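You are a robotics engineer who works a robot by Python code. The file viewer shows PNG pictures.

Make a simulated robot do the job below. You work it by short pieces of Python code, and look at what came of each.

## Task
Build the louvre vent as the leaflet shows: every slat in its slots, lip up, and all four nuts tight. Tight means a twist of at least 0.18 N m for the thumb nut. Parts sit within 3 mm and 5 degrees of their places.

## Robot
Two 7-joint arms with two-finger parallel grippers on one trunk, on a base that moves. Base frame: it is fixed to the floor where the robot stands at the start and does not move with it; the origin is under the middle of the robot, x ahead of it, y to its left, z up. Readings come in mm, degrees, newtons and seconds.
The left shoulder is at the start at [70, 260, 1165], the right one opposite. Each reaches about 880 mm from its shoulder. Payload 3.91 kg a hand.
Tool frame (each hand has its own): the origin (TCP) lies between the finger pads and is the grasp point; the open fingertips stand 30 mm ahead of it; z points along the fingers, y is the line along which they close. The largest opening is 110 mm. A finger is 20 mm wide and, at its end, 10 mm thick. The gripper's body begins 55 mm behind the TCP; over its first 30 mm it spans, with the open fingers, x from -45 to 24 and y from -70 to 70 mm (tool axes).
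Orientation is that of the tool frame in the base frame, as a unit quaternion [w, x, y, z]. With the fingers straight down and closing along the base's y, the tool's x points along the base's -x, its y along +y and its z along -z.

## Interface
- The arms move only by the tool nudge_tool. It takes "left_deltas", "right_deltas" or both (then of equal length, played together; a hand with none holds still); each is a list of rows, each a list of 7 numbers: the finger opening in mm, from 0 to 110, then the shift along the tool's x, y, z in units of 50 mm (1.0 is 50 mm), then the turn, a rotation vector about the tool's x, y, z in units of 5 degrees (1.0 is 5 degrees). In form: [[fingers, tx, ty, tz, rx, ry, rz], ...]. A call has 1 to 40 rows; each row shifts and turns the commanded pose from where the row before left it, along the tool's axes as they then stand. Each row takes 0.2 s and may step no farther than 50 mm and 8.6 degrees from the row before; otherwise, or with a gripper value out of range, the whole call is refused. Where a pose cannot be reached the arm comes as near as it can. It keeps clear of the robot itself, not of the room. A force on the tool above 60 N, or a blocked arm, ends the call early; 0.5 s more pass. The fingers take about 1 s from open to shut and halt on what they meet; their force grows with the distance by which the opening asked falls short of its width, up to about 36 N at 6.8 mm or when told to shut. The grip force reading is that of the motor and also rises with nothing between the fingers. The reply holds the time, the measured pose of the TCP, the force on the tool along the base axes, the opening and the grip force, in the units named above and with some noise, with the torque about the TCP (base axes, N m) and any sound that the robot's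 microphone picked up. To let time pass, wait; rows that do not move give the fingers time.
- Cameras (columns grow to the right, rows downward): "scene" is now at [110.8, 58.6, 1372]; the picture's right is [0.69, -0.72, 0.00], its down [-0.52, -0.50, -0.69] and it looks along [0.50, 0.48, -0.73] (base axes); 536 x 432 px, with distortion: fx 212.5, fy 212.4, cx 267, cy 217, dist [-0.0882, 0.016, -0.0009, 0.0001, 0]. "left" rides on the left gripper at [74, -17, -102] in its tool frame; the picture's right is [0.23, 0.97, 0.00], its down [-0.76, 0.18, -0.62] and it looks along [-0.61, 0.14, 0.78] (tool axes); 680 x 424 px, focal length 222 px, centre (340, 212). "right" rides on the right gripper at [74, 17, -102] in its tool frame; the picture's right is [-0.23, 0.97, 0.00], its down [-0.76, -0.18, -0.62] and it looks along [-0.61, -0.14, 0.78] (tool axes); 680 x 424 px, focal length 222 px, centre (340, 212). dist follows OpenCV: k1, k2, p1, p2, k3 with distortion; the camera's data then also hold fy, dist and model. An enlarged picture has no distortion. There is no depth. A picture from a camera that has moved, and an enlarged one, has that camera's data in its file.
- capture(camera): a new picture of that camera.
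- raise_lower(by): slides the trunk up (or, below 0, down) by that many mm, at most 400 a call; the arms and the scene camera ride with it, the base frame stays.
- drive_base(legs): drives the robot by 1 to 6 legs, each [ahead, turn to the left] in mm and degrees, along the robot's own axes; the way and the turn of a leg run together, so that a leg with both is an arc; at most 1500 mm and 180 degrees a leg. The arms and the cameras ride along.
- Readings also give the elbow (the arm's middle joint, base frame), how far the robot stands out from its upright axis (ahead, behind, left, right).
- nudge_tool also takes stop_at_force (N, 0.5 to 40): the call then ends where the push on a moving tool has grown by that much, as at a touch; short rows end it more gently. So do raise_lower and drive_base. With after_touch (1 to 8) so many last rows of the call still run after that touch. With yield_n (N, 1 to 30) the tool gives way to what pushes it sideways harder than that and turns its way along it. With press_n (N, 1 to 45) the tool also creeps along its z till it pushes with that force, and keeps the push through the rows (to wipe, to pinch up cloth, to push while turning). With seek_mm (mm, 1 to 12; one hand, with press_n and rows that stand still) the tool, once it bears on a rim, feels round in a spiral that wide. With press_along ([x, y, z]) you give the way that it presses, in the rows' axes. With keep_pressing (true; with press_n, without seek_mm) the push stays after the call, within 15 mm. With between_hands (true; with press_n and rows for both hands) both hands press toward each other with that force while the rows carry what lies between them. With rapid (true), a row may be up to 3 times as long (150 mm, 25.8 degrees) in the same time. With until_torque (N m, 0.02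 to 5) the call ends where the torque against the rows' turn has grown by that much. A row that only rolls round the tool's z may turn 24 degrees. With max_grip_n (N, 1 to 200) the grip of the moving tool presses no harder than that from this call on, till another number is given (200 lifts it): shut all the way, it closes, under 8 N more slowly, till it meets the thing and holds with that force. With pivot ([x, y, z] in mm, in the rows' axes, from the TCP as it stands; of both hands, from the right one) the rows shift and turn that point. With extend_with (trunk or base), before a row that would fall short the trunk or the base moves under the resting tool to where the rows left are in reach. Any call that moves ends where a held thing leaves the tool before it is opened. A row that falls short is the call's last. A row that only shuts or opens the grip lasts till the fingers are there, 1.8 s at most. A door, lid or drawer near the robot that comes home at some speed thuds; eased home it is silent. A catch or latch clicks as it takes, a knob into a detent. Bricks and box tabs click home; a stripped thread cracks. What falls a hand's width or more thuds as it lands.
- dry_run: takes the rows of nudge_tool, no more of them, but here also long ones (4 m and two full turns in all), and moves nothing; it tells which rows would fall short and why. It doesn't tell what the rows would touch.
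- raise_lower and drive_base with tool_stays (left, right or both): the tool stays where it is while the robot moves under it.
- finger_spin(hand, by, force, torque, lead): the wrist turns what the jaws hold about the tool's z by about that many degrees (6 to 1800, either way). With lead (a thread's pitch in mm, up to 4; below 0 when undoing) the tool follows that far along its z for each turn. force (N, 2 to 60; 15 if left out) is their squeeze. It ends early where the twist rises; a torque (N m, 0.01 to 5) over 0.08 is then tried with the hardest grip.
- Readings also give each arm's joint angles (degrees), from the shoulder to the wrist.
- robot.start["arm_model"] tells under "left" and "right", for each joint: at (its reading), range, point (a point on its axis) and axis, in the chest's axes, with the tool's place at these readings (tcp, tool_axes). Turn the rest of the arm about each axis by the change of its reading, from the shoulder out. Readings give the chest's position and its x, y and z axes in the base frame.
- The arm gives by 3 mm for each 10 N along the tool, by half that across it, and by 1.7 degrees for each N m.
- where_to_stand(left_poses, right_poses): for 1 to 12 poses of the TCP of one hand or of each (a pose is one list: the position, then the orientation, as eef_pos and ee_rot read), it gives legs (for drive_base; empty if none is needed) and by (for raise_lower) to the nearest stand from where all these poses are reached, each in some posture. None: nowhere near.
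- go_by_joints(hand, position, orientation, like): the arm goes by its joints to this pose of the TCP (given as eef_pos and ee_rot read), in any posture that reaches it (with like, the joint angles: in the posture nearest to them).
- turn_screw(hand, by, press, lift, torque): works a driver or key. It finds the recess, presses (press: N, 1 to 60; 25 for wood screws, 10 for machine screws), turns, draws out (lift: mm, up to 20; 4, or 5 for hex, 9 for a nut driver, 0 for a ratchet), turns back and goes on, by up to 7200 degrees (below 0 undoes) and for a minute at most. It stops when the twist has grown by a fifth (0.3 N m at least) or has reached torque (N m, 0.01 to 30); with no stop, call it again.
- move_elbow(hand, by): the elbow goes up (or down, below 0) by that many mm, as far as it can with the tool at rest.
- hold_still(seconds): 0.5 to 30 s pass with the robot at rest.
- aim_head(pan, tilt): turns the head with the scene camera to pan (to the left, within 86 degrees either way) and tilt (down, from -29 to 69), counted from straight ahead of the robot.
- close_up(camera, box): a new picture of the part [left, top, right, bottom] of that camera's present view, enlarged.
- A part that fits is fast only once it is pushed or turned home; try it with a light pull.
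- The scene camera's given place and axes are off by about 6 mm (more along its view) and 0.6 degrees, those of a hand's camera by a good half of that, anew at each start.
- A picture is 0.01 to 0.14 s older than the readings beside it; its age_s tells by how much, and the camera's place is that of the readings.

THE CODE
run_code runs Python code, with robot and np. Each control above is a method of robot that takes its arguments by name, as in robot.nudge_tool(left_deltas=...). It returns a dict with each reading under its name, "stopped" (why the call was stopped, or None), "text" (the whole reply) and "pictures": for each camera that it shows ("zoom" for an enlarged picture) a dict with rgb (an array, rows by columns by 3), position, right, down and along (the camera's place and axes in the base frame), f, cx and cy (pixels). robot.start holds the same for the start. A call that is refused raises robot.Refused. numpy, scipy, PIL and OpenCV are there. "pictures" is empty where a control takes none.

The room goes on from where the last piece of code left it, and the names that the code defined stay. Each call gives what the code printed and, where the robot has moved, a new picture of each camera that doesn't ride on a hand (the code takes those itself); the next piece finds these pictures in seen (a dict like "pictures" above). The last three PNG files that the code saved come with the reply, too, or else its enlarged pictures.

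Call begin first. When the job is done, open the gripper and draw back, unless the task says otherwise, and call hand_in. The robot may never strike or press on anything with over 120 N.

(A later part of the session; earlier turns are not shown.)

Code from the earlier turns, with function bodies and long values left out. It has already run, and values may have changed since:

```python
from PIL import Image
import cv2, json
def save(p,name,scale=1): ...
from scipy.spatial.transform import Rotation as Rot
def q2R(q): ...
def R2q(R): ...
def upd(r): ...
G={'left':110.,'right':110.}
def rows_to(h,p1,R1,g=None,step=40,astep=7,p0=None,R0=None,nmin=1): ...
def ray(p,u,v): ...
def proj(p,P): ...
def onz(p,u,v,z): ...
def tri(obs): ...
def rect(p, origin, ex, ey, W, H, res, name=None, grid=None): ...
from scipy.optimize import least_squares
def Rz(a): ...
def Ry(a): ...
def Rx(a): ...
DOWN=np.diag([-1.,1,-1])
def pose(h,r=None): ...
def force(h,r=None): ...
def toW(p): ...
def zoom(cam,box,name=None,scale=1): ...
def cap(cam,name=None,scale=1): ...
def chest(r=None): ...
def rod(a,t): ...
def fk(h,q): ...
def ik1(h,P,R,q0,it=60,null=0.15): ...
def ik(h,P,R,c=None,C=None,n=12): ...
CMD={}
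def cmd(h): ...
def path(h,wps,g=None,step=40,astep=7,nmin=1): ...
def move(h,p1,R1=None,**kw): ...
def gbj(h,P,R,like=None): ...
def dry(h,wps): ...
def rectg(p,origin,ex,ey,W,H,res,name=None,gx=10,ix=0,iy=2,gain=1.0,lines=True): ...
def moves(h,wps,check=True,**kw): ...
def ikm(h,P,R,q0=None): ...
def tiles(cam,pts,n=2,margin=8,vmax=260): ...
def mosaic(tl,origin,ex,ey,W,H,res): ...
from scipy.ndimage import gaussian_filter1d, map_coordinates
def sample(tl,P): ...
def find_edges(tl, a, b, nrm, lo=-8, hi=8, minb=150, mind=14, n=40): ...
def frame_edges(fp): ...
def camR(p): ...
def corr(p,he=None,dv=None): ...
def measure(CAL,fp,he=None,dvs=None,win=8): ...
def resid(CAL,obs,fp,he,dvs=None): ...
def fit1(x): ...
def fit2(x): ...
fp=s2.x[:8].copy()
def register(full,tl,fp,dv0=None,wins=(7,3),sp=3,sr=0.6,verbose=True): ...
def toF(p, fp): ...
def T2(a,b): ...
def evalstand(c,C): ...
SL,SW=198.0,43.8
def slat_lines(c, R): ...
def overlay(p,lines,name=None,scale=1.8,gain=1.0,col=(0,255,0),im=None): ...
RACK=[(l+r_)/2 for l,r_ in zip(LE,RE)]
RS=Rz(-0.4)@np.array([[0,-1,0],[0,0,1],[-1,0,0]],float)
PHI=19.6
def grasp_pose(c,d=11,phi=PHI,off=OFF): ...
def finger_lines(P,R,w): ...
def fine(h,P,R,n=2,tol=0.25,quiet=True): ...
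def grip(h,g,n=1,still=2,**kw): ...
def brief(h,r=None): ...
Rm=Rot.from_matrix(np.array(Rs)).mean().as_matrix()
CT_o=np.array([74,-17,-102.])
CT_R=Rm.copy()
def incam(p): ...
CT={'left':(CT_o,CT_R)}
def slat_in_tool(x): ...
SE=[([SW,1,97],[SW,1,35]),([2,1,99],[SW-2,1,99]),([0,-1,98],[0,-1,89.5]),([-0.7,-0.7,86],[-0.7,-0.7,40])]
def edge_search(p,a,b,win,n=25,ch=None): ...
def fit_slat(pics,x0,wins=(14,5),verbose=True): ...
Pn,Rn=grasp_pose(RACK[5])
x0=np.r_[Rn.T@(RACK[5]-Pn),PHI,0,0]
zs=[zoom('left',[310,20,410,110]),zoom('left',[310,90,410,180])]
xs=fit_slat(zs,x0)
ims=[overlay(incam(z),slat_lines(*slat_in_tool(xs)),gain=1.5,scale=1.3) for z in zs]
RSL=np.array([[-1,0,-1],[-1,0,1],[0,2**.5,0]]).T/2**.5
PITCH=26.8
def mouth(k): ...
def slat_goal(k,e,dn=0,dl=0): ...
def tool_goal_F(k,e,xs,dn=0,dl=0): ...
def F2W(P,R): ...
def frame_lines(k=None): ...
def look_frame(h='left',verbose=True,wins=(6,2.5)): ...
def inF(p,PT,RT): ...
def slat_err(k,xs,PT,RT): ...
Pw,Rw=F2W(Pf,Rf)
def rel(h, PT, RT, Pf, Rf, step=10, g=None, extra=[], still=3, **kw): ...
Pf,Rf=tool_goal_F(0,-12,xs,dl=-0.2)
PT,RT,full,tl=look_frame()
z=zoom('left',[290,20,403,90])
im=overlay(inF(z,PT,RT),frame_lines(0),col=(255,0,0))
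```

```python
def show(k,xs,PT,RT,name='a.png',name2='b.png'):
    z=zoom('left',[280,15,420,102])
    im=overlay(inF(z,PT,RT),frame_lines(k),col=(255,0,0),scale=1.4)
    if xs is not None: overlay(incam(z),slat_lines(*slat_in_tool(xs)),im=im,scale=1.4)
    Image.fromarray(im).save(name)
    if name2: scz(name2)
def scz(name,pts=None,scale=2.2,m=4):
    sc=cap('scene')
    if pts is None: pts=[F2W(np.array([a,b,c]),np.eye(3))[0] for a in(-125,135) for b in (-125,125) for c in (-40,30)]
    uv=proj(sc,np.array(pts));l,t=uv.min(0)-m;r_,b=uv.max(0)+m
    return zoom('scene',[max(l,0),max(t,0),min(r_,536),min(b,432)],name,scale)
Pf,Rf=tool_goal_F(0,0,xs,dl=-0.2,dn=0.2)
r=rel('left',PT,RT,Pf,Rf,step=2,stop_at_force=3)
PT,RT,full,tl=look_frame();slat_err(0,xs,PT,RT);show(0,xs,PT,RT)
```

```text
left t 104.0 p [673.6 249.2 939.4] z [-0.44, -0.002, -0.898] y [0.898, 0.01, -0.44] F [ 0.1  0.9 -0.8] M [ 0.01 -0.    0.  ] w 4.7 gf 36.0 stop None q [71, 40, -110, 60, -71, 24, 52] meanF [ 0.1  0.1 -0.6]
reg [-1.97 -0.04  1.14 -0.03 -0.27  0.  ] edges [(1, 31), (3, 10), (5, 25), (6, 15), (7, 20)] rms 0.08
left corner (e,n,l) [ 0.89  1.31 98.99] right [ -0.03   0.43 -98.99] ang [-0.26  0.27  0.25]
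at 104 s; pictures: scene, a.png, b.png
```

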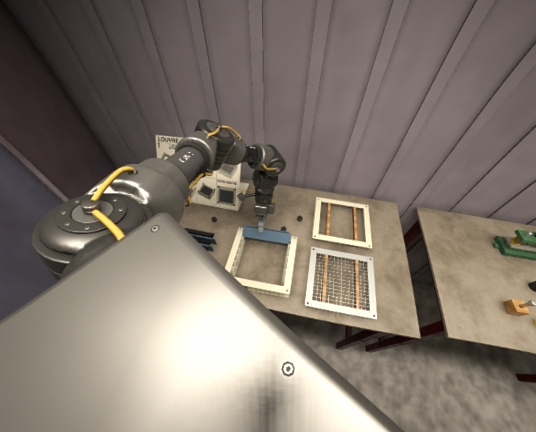

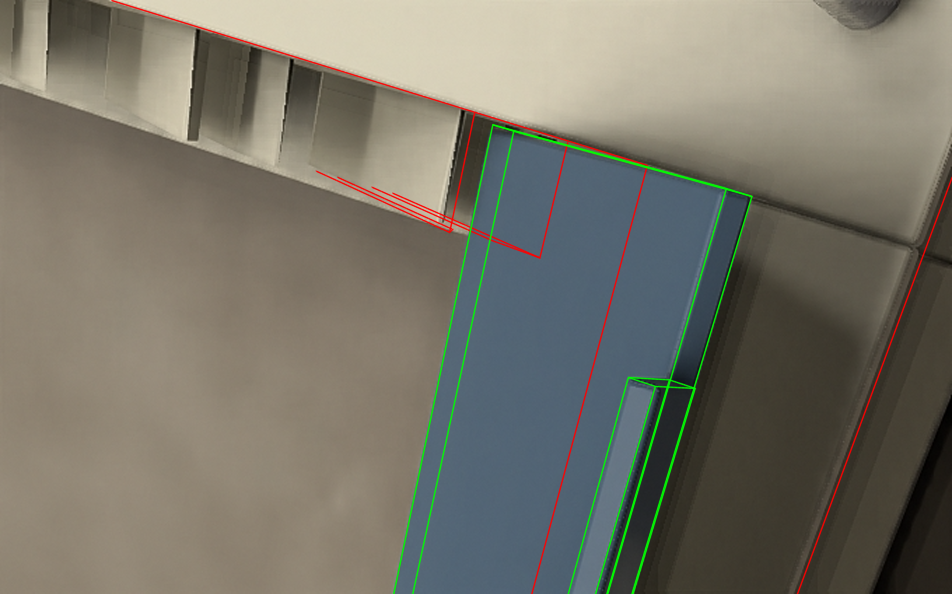

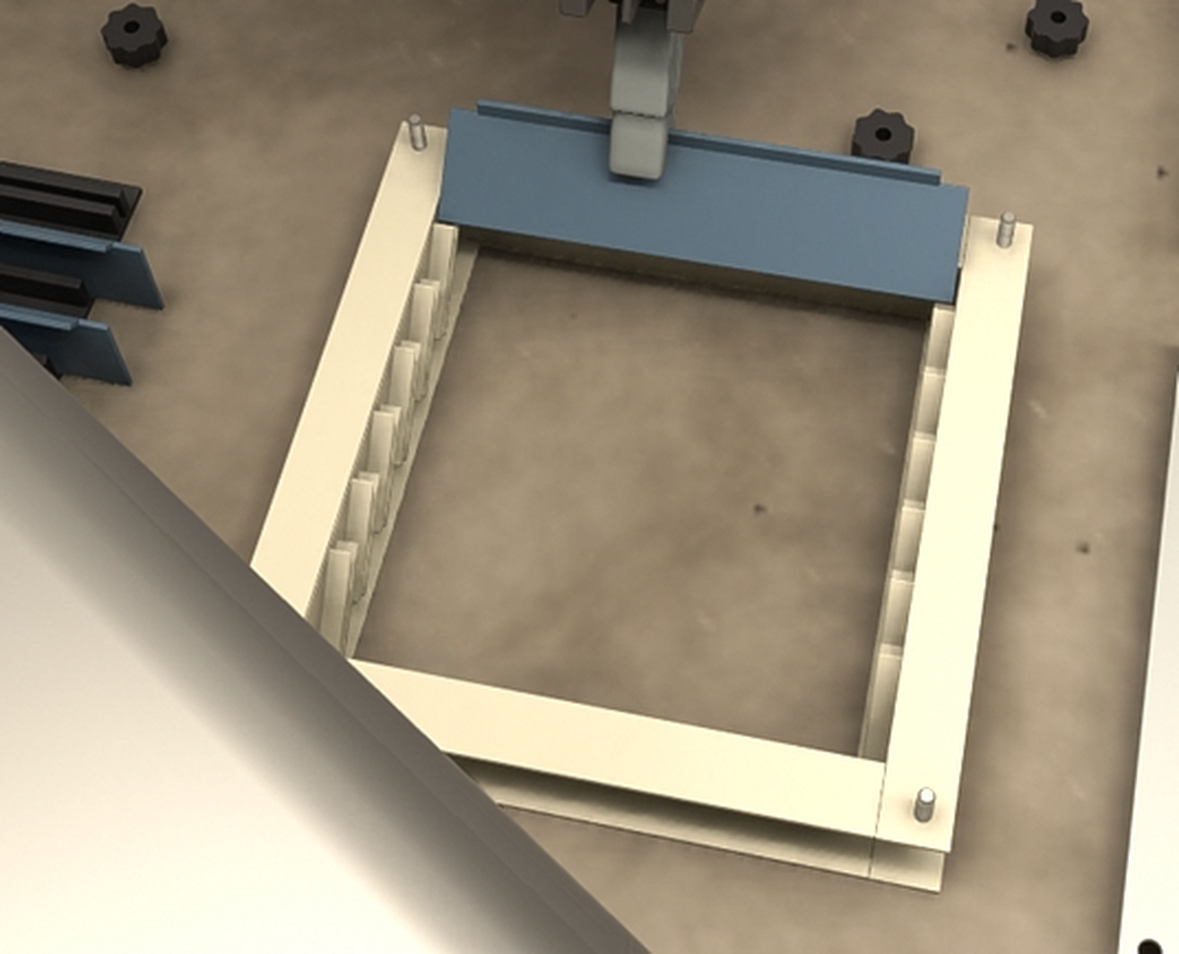

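```python
sW=Rz(fp[3])@RSL[:,0];nW=Rz(fp[3])@RSL[:,1]
p,R=cmd('left')
r=move('left',p+sW*13,R,step=2,stop_at_force=3,still=3)
PT,RT,full,tl=look_frame();slat_err(0,xs,PT,RT);show(0,xs,PT,RT)
```

```text
left t 106.2 p [664.1 249.  930.8] z [-0.439, -0.001, -0.898] y [0.898, 0.008, -0.439] F [ 0.9 -0.2 -1. ] M [ 0.01 -0.07 -0.02] w 4.7 gf 36.4 stop None q [70, 40, -110, 62, -69, 22, 53] meanF [ 0.5  0.1 -1.2]
reg [-0.99 -0.31  2.77 -0.02 -0.13 -0.07] edges [(0, 9), (1, 30), (3, 6), (5, 30), (6, 14), (7, 14)] rms 0.08
left corner (e,n,l) [13.33  0.53 98.84] right [ 12.95   0.18 -99.16] ang [-0.1   0.1   0.27]
at 106 s; pictures: scene, a.png, b.png
```

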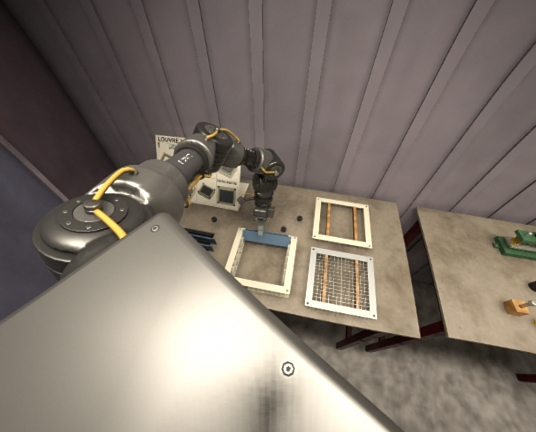

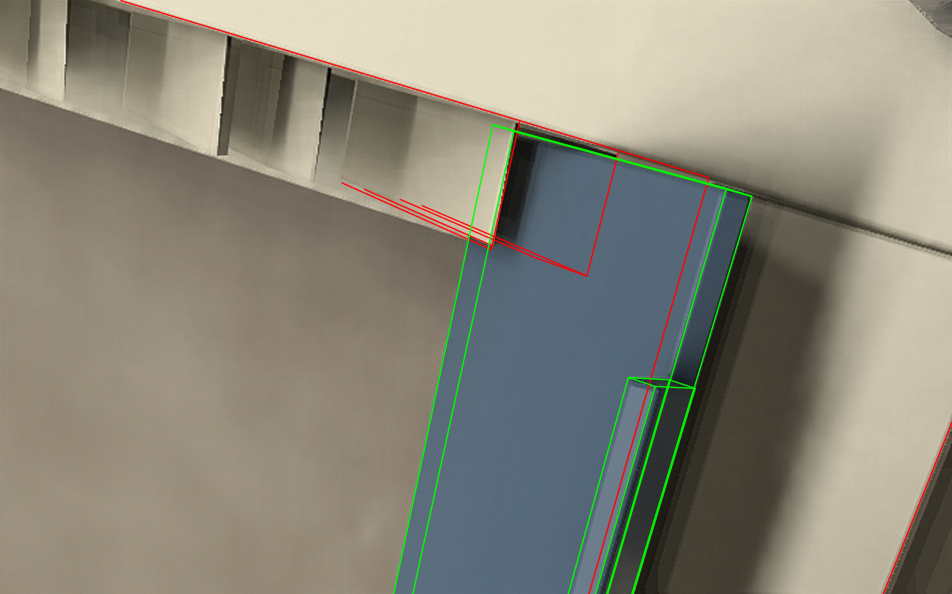

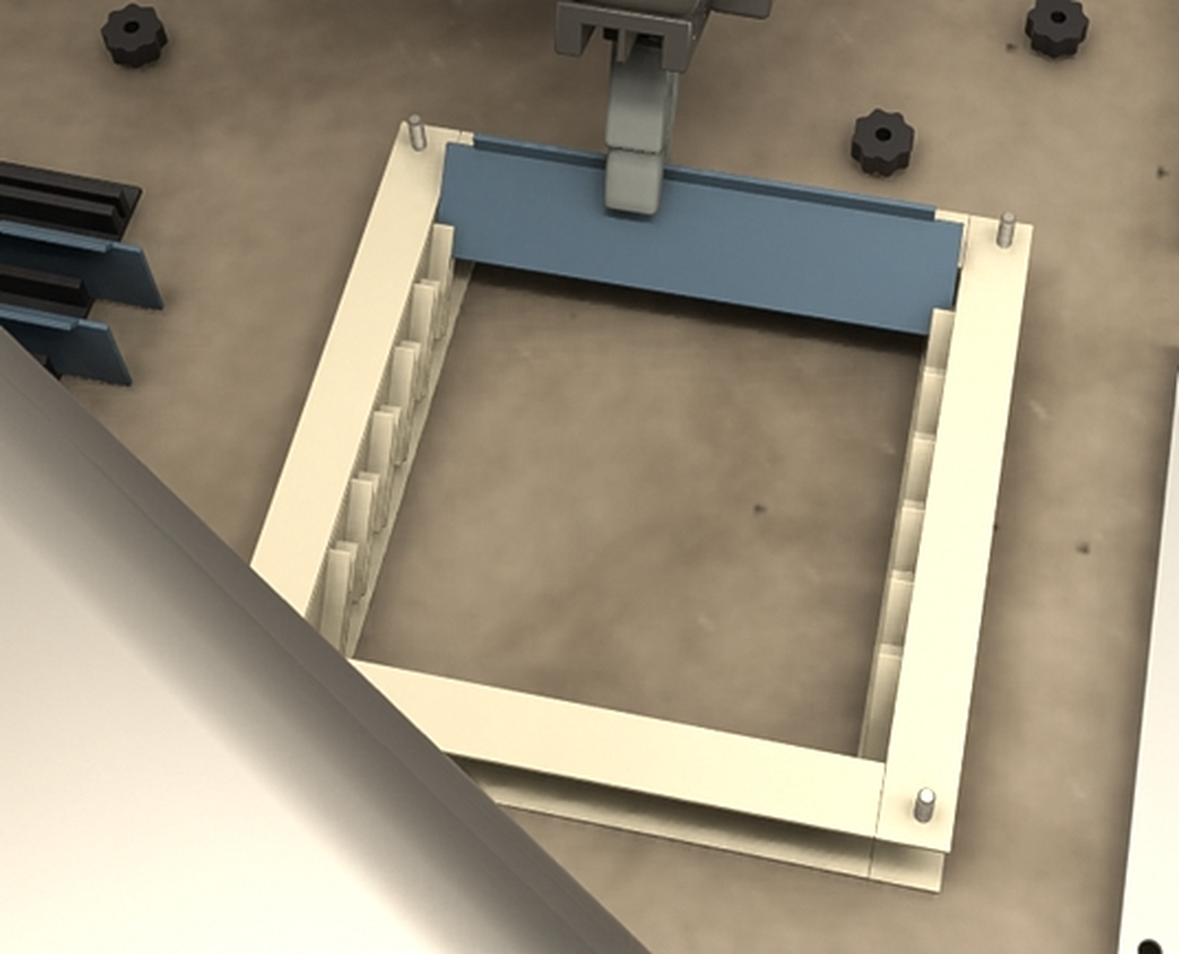

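```python
p,R=cmd('left')
r=move('left',p+sW*1.8,R,step=1,stop_at_force=2,still=2)
r=grip('left',8.5)
p,R=cmd('left')
r=move('left',p-R[:,1]*2,R,g=8.5,still=1,quiet=True)
r=move('left',p-R[:,1]*4,R,g=13,still=1,quiet=True)
r=move('left',p-R[:,1]*6,R,g=18,still=4)
PT,RT,full,tl=look_frame();show(0,None,PT,RT)
```

```text
left t 107.2 p [662.9 248.5 928.7] z [-0.439, -0.001, -0.898] y [0.898, 0.008, -0.439] F [ 0.2  0.4 -0.2] M [-0.   -0.05 -0.06] w 4.7 gf 36.9 stop None q [69, 40, -110, 62, -69, 22, 53] meanF [-0.   0.6 -0.9]
left t 108.1 p [662.3 249.9 929.2] z [-0.443, 0.004, -0.897] y [0.897, -0.001, -0.443] F [0.6 0.4 0.2] M [-0.01 -0.02 -0.01] w 7.5 gf 0.0 stop None q [70, 40, -110, 62, -69, 22, 52] meanF [-0.4 -0.   0.7]
left t 110.3 p [657.5 249.2 930.6] z [-0.44, -0.002, -0.898] y [0.898, 0.007, -0.44] F [ 0.   0.5 -0.7] M [ 0.01 -0.04 -0.03] w 17.4 gf 0.1 stop None q [70, 41, -111, 65, -68, 22, 55] meanF [-0.2  0.1 -0. ]
reg [-2.94  0.37  1.49  0.    0.03  0.22] edges [(0, 7), (1, 32), (3, 6), (4, 22), (5, 25), (6, 18), (7, 14)] rms 0.07
at 110 s; pictures: scene, a.png, b.png
```

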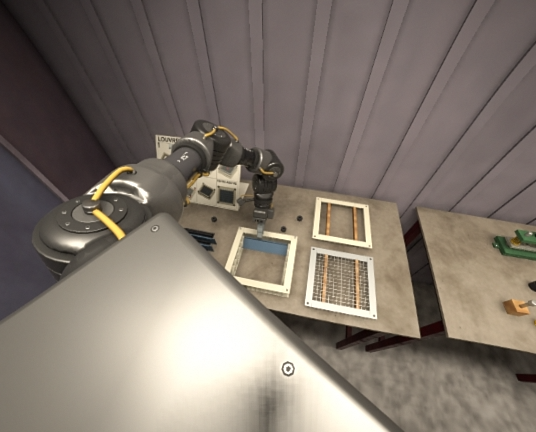

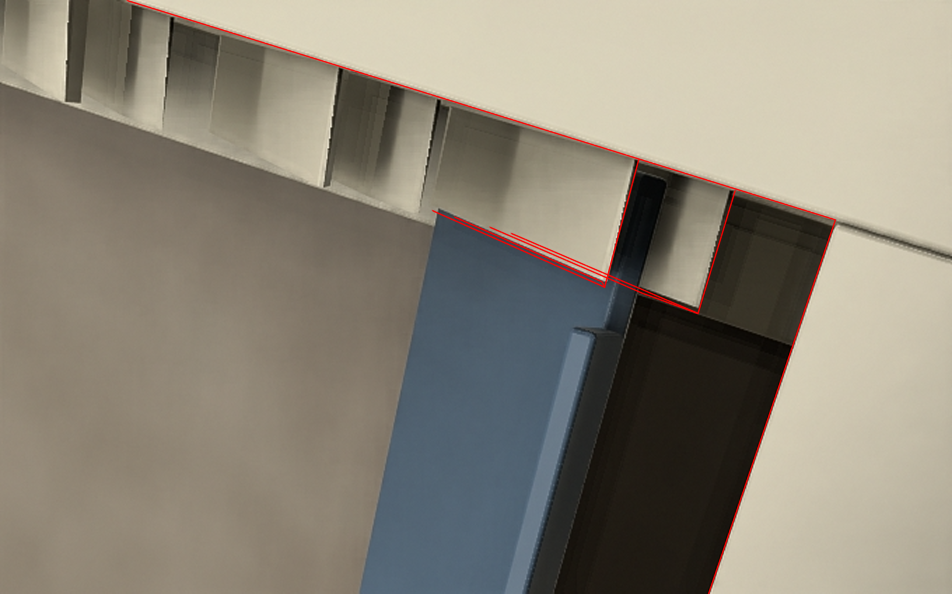

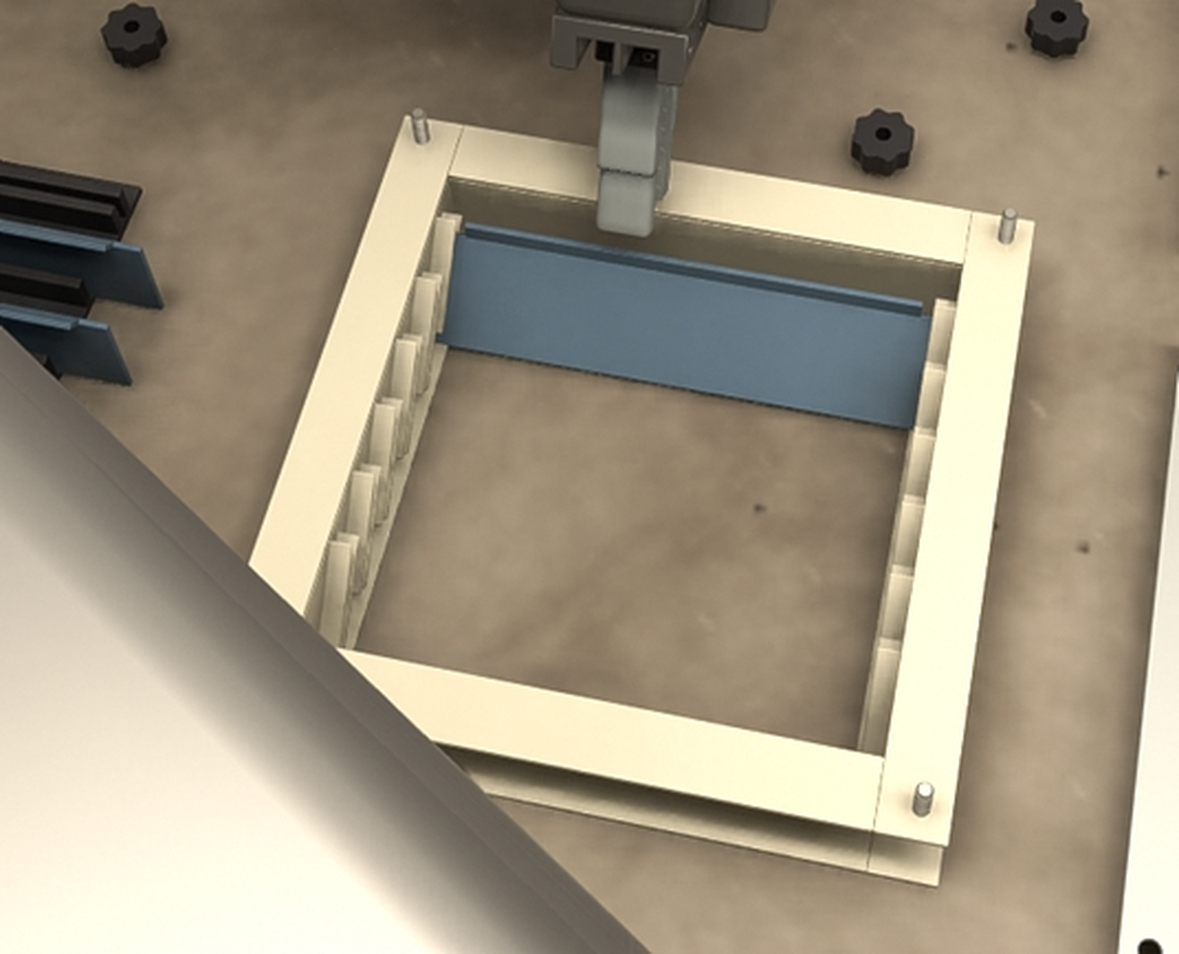

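```python
fp[0]+=2.9;fp[1]-=0.5;fp[2]-=1.3;fp[3]-=0.2
_fe=find_edges
def find_edges(tl,a,b,nrm,lo=-8,hi=8,minb=100,mind=14,n=40): return _fe(tl,a,b,nrm,lo,hi,minb,mind,n)
def pick(i):
    Pg,Rg=grasp_pose(RACK[i]);Pg=Pg+[-1,0,-0.3]
    p,R=cmd('left')
    moves('left',[(p-R[:,2]*25,R),([p[0]-10,p[1]+30,990],R),([Pg[0]-10,440,990],Rz(-90)@DOWN),(Pg-Rg[:,2]*45,Rg),(Pg-Rg[:,2]*25,Rg)],g=20,step=35,still=2,quiet=True)
    z=zoom('left',[260,0,460,240]);overlay(corr(z),slat_lines(RACK[i],RS),'c.png',gain=1.8,scale=1.3)
    r=move('left',Pg,Rg,step=8,stop_at_force=4,still=1)
    if r['stopped']: raise RuntimeError('touch')
    r=grip('left',0,still=3)
    if not 3<r['left_gripper_width']<7.5: raise RuntimeError('grip')
    r=move('left',Pg+[0,0,20],Rg,step=5,stop_at_force=8,quiet=True)
    if r['stopped']: raise RuntimeError('lift')
    moves('left',[(Pg+[0,0,85],Rg),([700,440,1000],Ry(5)@Rz(-90)@DOWN)],step=25,still=2)
    zs=[zoom('left',[310,20,410,110]),zoom('left',[310,90,410,180])]
    xs=fit_slat(zs,x0)
    ims=[overlay(incam(z),slat_lines(*slat_in_tool(xs)),gain=1.5,scale=0.8) for z in zs];Image.fromarray(np.vstack(ims)).save('d.png')
    return xs
def hover(k,xs):
    Pw,Rw=F2W(*tool_goal_F(k,-26,xs))
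    moves('left',[(Pw+[0,30,40],Rw),(Pw,Rw)],step=25,still=3,quiet=True)
    PT,RT,full,tl=look_frame();slat_err(k,xs,PT,RT)
    r=rel('left',PT,RT,*tool_goal_F(k,-13,xs,dl=-0.25),step=5,stop_at_force=3)
    PT,RT,full,tl=look_frame();o,ang=slat_err(k,xs,PT,RT)
    return PT,RT,o
xs=pick(4)
PT,RT,o=hover(1,xs);show(1,xs,PT,RT)
```

```text
left t 115.3 p [589.1 548.1 912.6] z [0.339, 0.001, -0.941] y [0.941, -0.009, 0.339] F [-0.6 -0.1  0.2] M [-0.02 -0.02  0.01] w 19.6 gf 0.0 stop None q [49, 87, -123, 103, 1, -25, 30] 
left t 116.6 p [587.  549.4 914.3] z [0.33, -0.0, -0.944] y [0.944, -0.011, 0.33] F [-2.6 -0.4 -0.2] M [ 0.04  0.2  -0.06] w 5.3 gf 35.9 stop None q [49, 87, -123, 103, 0, -25, 30] meanF [-2.6  0.1  0.2]
left t 120.6 p [697.8 439.8 997.6] z [-0.083, 0.004, -0.997] y [0.997, -0.001, -0.083] F [ 0.4  0.7 -0.1] M [0.   0.   0.01] w 5.3 gf 35.4 stop None q [66, 73, -94, 86, -67, -2, 42] meanF [ 0.2  0.3 -0.5]
slat [-21.61   3.24  20.96  16.68  -0.12   0.05] [(17, 0.01, 0.02), (25, 0.01, 0.06), (25, -0.0, 0.01), (10, 0.08, 0.06), (13, 0.02, 0.02), (20, -0.03, 0.04)]
reg [-0.73 -0.1  -0.06 -0.04  0.01  0.03] edges [(1, 30), (3, 20), (5, 32), (6, 17), (7, 28)] rms 0.09
left corner (e,n,l) [-25.71  -2.02  97.09] right [ -25.44   -2.46 -100.9 ] ang [-0.13 -0.08 -0.51]
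left t 124.6 p [659.6 246.  948.9] z [-0.475, 0.004, -0.88] y [0.88, 0.001, -0.475] F [ 0.4  0.3 -0.8] M [ 0.    0.   -0.04] w 5.1 gf 35.9 stop None q [74, 40, -115, 65, -68, 27, 55] meanF [-0.1  0.2 -1. ]
reg [ 0.06  0.12 -0.4   0.07 -0.16  0.11] edges [(0, 20), (1, 30), (3, 14), (5, 30), (6, 16), (7, 24)] rms 0.09
left corner (e,n,l) [-12.86  -0.22  98.94] right [-12.59  -0.68 -99.06] ang [-0.13 -0.08 -0.01]
at 125 s; pictures: scene, d.png, a.png, b.png
```

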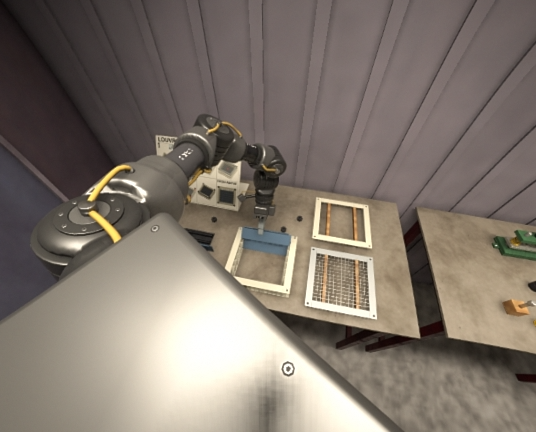

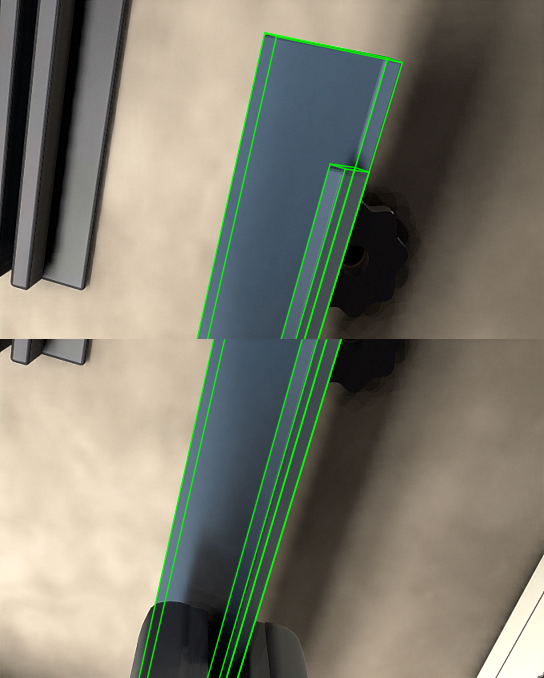

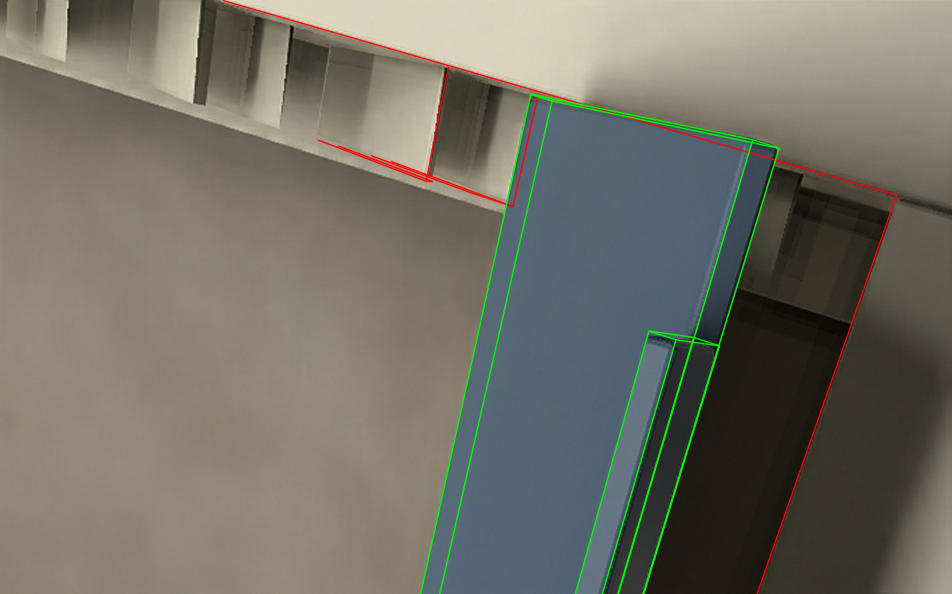

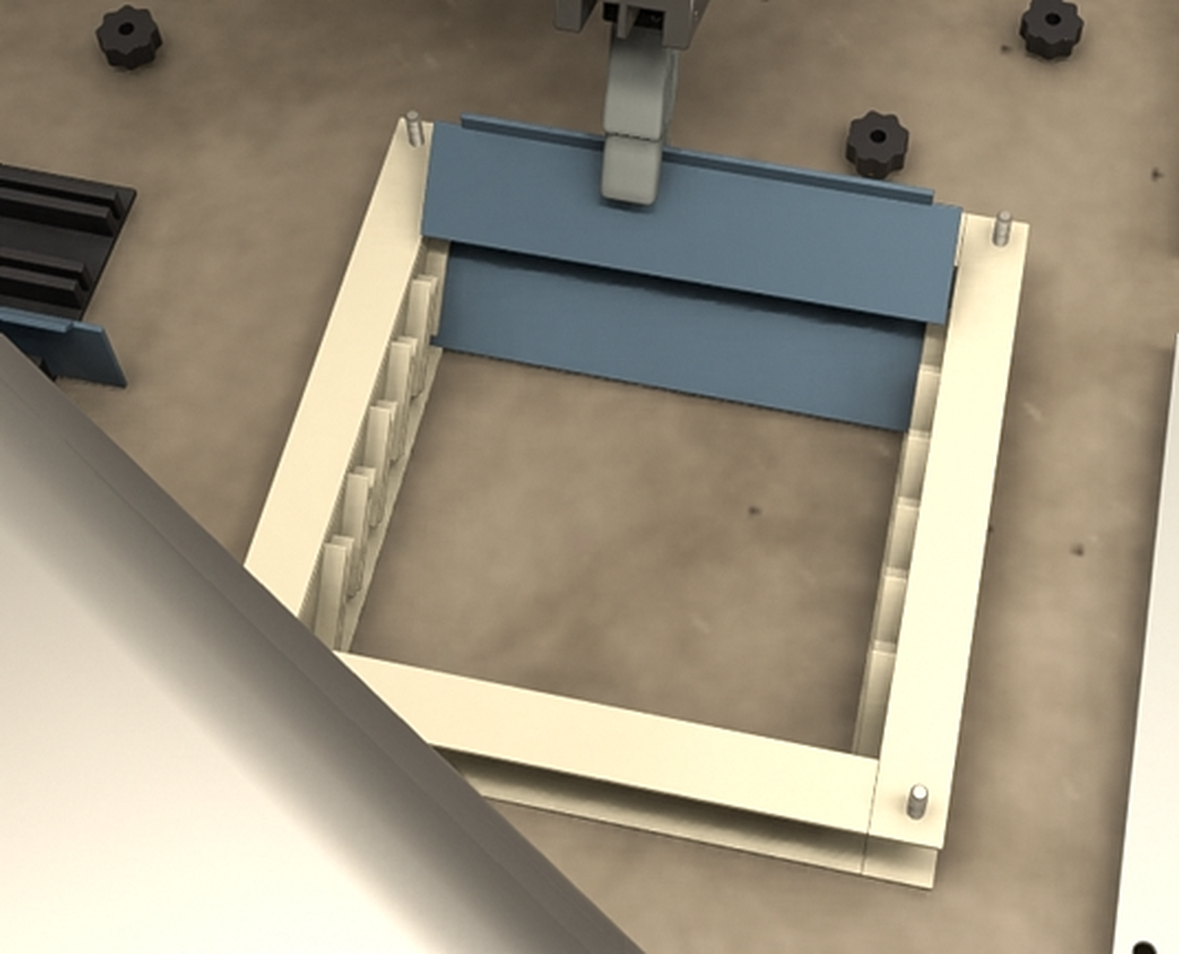

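```python
def insert(k,xs,PT,RT,e=12.5):
    o,ang=slat_err(k,xs,PT,RT)
    Pf,Rf=tool_goal_F(k,0,xs,dl=-0.25)
    r=rel('left',PT,RT,Pf,Rf,step=2,stop_at_force=3)
    if r['stopped']: raise RuntimeError('stopped at mouth')
    PT,RT,full,tl=look_frame();o,ang=slat_err(k,xs,PT,RT)
    e0=(o[0][0]+o[1][0])/2;n0=(o[0][1]+o[1][1])/2
    if abs(n0)>1.8: raise RuntimeError('off line')
    p,R=cmd('left');Rm=R@RT.T
    r=move('left',p+Rm@RSL@np.array([e-e0,-0.6*n0,0]),R,step=2,stop_at_force=3,still=3)
    PT,RT,full,tl=look_frame();o,ang=slat_err(k,xs,PT,RT)
    if r['stopped']: raise RuntimeError('stopped in slot')
    return PT,RT
def release():
    r=grip('left',9)
    p,R=cmd('left')
    r=move('left',p-R[:,1]*2,R,g=9,still=1,quiet=True)
    r=move('left',p-R[:,1]*4,R,g=13,still=1,quiet=True)
    r=move('left',p-R[:,1]*6,R,g=18,still=4)
PT,RT=insert(1,xs,PT,RT);show(1,xs,PT,RT)
```

```text
left corner (e,n,l) [-12.86  -0.22  98.94] right [-12.59  -0.68 -99.06] ang [-0.13 -0.08 -0.01]
left t 126.8 p [649.  246.  939.6] z [-0.475, 0.004, -0.88] y [0.88, 0.001, -0.475] F [-0.3 -0.4 -0.7] M [ 0.03 -0.04 -0.01] w 5.3 gf 35.8 stop None q [72, 40, -114, 66, -67, 25, 57] meanF [-0.1 -0.1 -0.7]
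reg [-0.81 -0.45 -0.06  0.04 -0.03  0.12] edges [(0, 19), (1, 32), (3, 8), (5, 31), (6, 14), (7, 18)] rms 0.08
left corner (e,n,l) [-0.49  0.56 98.51] right [ -0.31   0.27 -99.49] ang [-0.08 -0.05 -0.03]
left t 129.0 p [640.9 247.  930.7] z [-0.479, 0.002, -0.878] y [0.878, -0.001, -0.479] F [ 1.3  0.  -1.3] M [ 0.03 -0.1  -0.01] w 5.3 gf 35.8 stop None q [71, 41, -114, 67, -66, 24, 57] meanF [ 0.7  0.3 -1.2]
reg [-0.51 -0.7  -0.26 -0.15 -0.14  0.1 ] edges [(0, 21), (1, 33), (3, 6), (4, 13), (5, 23), (6, 15), (7, 13)] rms 0.07
left corner (e,n,l) [12.39 -0.36 99.2 ] right [ 12.25  -0.37 -98.81] ang [-0.    0.04  0.25]
at 129 s; pictures: scene, a.png, b.png
```

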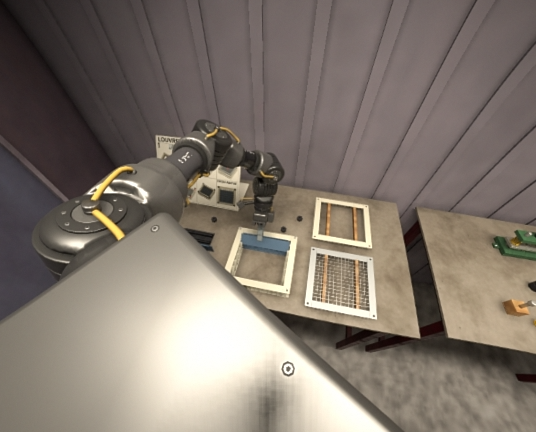

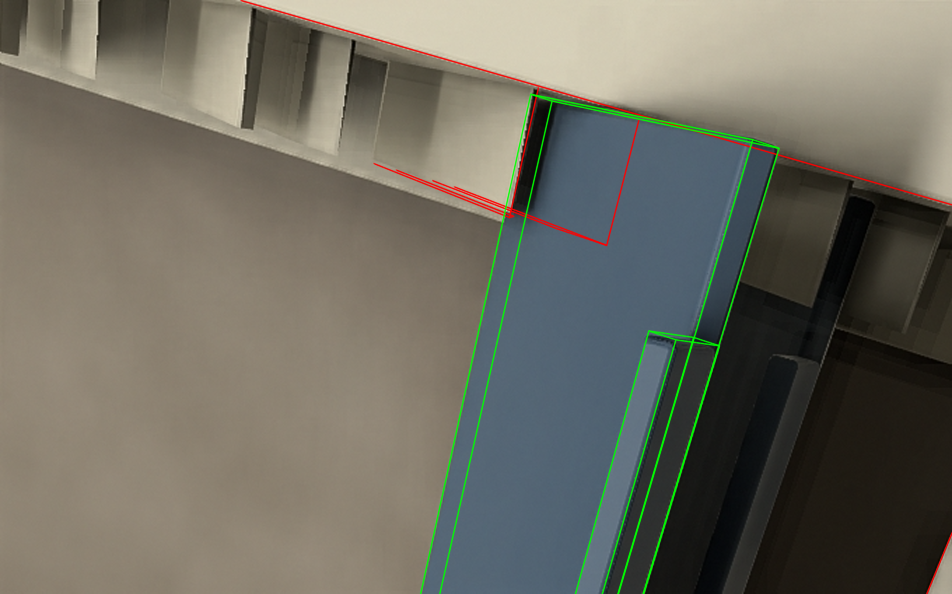

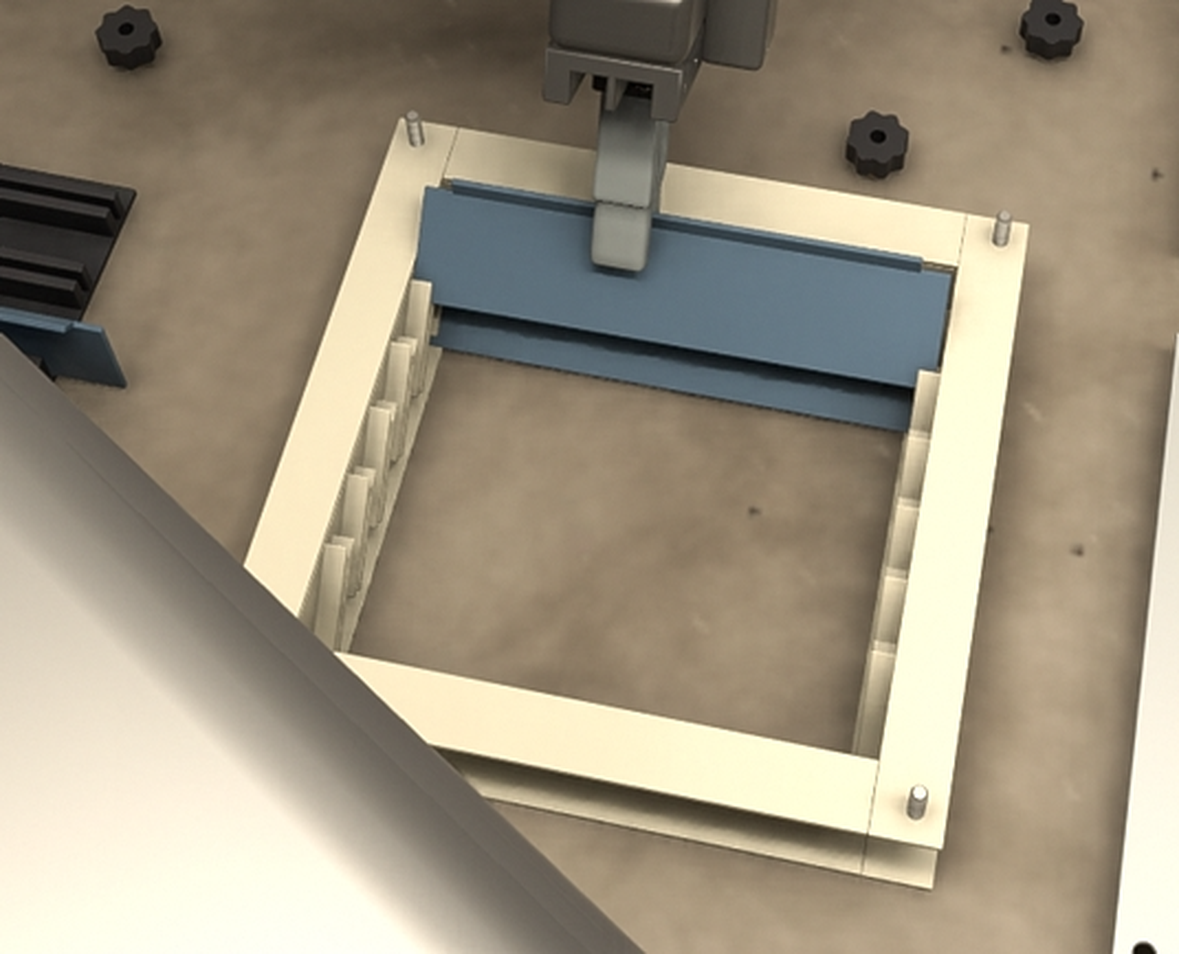

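```python
release()
PT,RT,full,tl=look_frame();show(1,None,PT,RT)
```

```text
left t 129.8 p [639.1 247.5 931.6] z [-0.476, 0.002, -0.88] y [0.88, -0.0, -0.476] F [ 0.2 -0.4  0. ] M [-0.02 -0.02 -0.01] w 8.6 gf 0.1 stop None q [71, 41, -114, 67, -66, 24, 57] meanF [ 0.8 -0.2 -0.5]
left t 131.9 p [634.8 247.7 933.7] z [-0.477, 0.001, -0.879] y [0.879, -0.0, -0.477] F [-0.   0.2 -0.1] M [ 0.01 -0.02  0.02] w 18.5 gf 0.1 stop None q [71, 42, -113, 70, -66, 23, 58] meanF [ 0.  -0.   0.2]
reg [-0.58  0.38 -1.06 -0.01 -0.04  0.15] edges [(0, 20), (1, 33), (4, 13), (5, 31), (6, 22), (7, 13)] rms 0.07
at 132 s; pictures: scene, a.png, b.png
```

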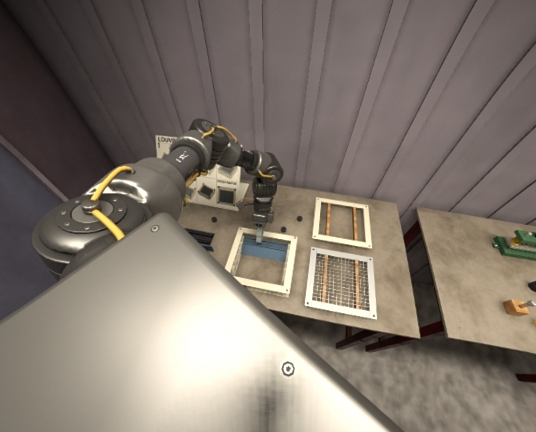

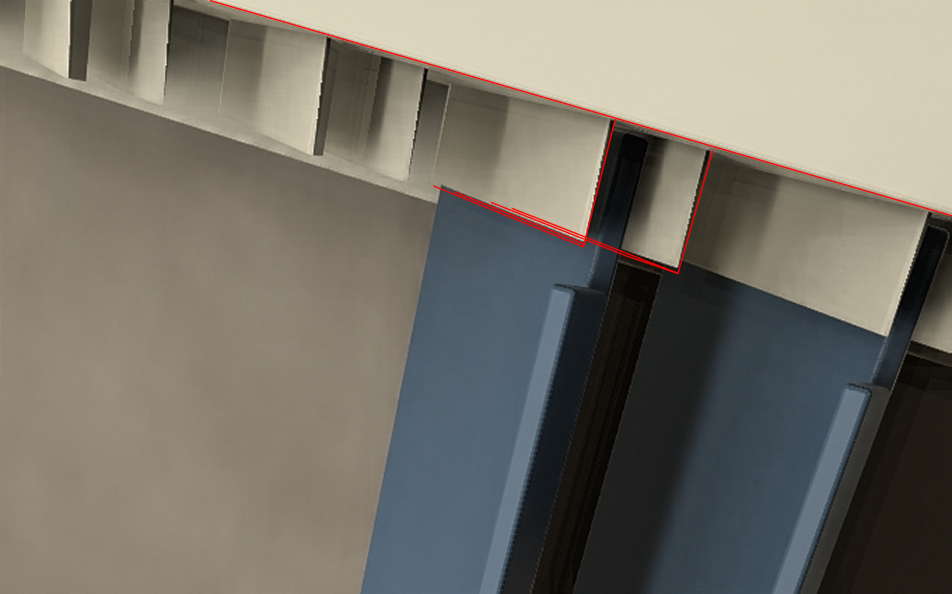

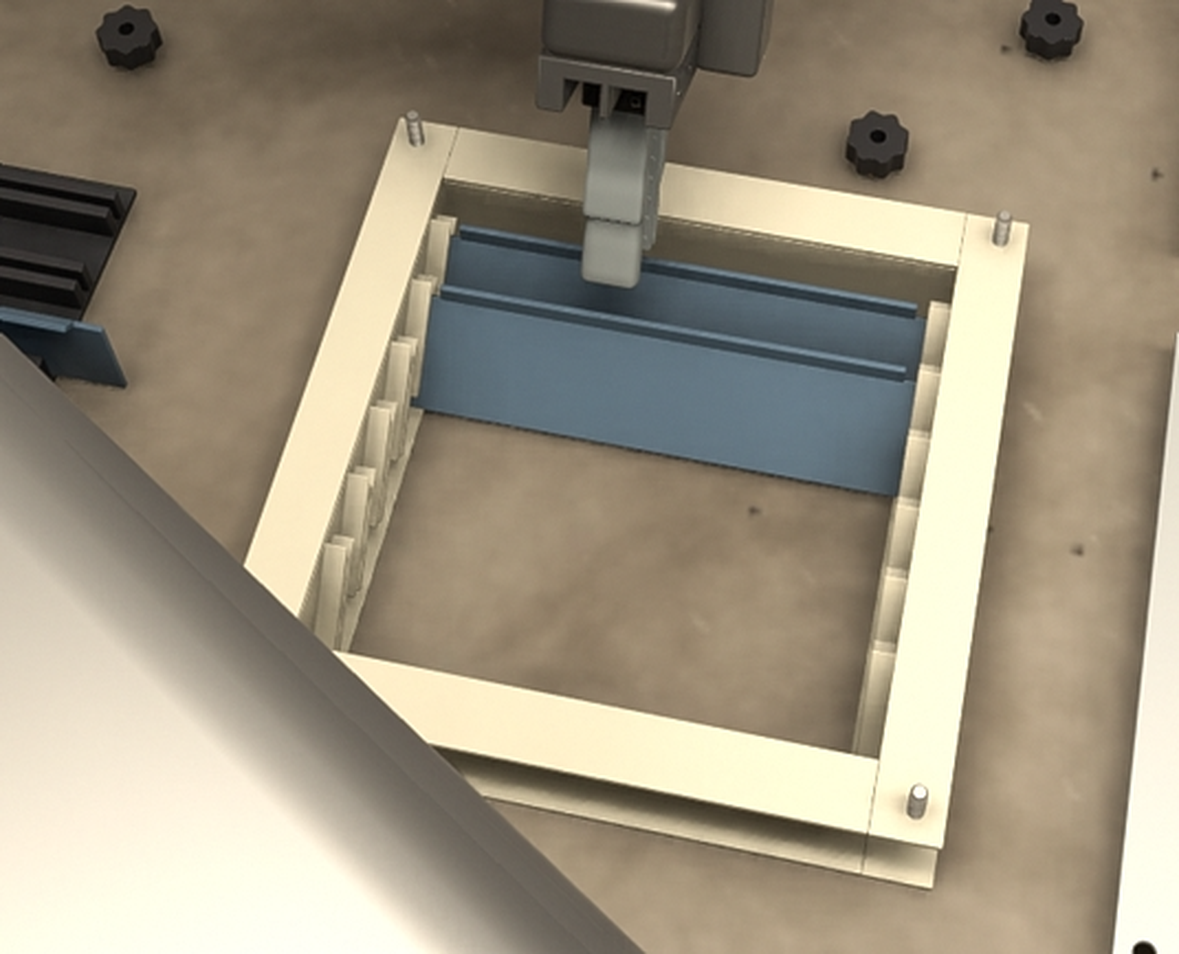

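```python
def pose_cam(p):
    R=camR(p)@CT[p['cam']][1].T;return p['position']-R@CT[p['cam']][0],R
def pick(i):
    Pg,Rg=grasp_pose(RACK[i]);Pg=Pg+[-1.5,0,0.3]
    p,R=cmd('left')
    moves('left',[(p-R[:,2]*25,R),([p[0]-10,p[1]+30,990],R),([Pg[0]-10,440,990],Rz(-90)@DOWN),(Pg-Rg[:,2]*45,Rg),(Pg-Rg[:,2]*25,Rg)],g=20,step=35,still=2,quiet=True)
    z=zoom('left',[260,0,460,240]);overlay(corr(z),slat_lines(RACK[i],RS),'c.png',gain=1.8,scale=1.3)
    pc,Rc=pose_cam(z);print('cmd-cam',cmd('left')[0]-pc,'cmd-eef',cmd('left')[0]-pose('left')[0])
    CMD['left']=(0.7*pc+0.3*pose('left')[0],Rc)
    r=move('left',Pg,Rg,step=8,stop_at_force=4,still=1)
    if r['stopped']: raise RuntimeError('touch')
    r=grip('left',0,still=3)
    if not 3<r['left_gripper_width']<7.5: raise RuntimeError('grip')
    r=move('left',Pg+[0,0,20],Rg,step=5,stop_at_force=8,quiet=True)
    if r['stopped']: raise RuntimeError('lift')
    moves('left',[(Pg+[0,0,85],Rg),([690,420,1000],Ry(5)@Rz(-90)@DOWN)],step=25,still=2)
    zs=[zoom('left',[310,20,410,110]),zoom('left',[310,90,410,180])]
    xs=fit_slat(zs,x0)
    ims=[overlay(incam(z),slat_lines(*slat_in_tool(xs)),gain=1.5,scale=0.8) for z in zs];Image.fromarray(np.vstack(ims)).save('d.png')
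    return xs
xs=pick(3)
PT,RT,o=hover(2,xs);show(2,xs,PT,RT)
```

```text
cmd-cam [-0.03  0.92  0.35] cmd-eef [1.25 0.48 2.35]
left t 137.0 p [555.9 548.8 914.2] z [0.333, -0.005, -0.943] y [0.943, -0.01, 0.333] F [ 0.3 -0.3 -0.3] M [-0.   -0.01 -0.01] w 20.4 gf 0.1 stop None q [52, 89, -132, 108, 7, -28, 27] 
left t 138.4 p [553.5 549.8 914.4] z [0.329, -0.006, -0.944] y [0.944, -0.011, 0.329] F [-1.5  0.1  0.4] M [ 0.05  0.12 -0.05] w 5.1 gf 36.1 stop None q [52, 89, -132, 108, 6, -28, 28] meanF [-1.6 -0.   0.2]
left t 142.6 p [689.3 418.5 998.1] z [-0.085, 0.001, -0.996] y [0.996, -0.005, -0.085] F [-0.3  0.7 -0.7] M [ 0.    0.01 -0.01] w 5.1 gf 35.8 stop None q [69, 73, -97, 90, -67, -2, 47] meanF [ 0.3  0.1 -1.2]
slat [-22.38   2.88  20.89  17.44   0.02   0.19] [(17, -0.02, 0.03), (25, 0.0, 0.02), (25, -0.06, 0.51), (9, -0.1, 0.03), (13, 0.02, 0.02), (20, -0.06, 0.04)]
reg [-0.76 -1.17 -0.13 -0.01 -0.08  0.11] edges [(0, 27), (1, 33), (3, 13), (4, 21), (5, 32), (6, 23), (7, 22)] rms 0.07
left corner (e,n,l) [-24.69  -1.4   98.93] right [-23.73  -0.63 -99.06] ang [ 0.22 -0.28  0.13]
left t 146.4 p [632.  245.4 948.9] z [-0.463, 0.0, -0.886] y [0.886, 0.004, -0.463] F [-0.7 -0.5 -0.8] M [ 0.01 -0.    0.  ] w 5.1 gf 36.6 stop None q [73, 44, -111, 76, -68, 20, 61] meanF [-0.3 -0.1 -0.6]
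reg [-0.46  0.95 -0.18 -0.04  0.01  0.17] edges [(0, 27), (1, 33), (3, 10), (4, 23), (5, 33), (6, 20), (7, 17)] rms 0.07
left corner (e,n,l) [-13.04  -0.44  97.85] right [ -13.19   -1.02 -100.14] ang [-0.17  0.04  0.19]
at 146 s; pictures: scene, d.png, a.png, b.png
```

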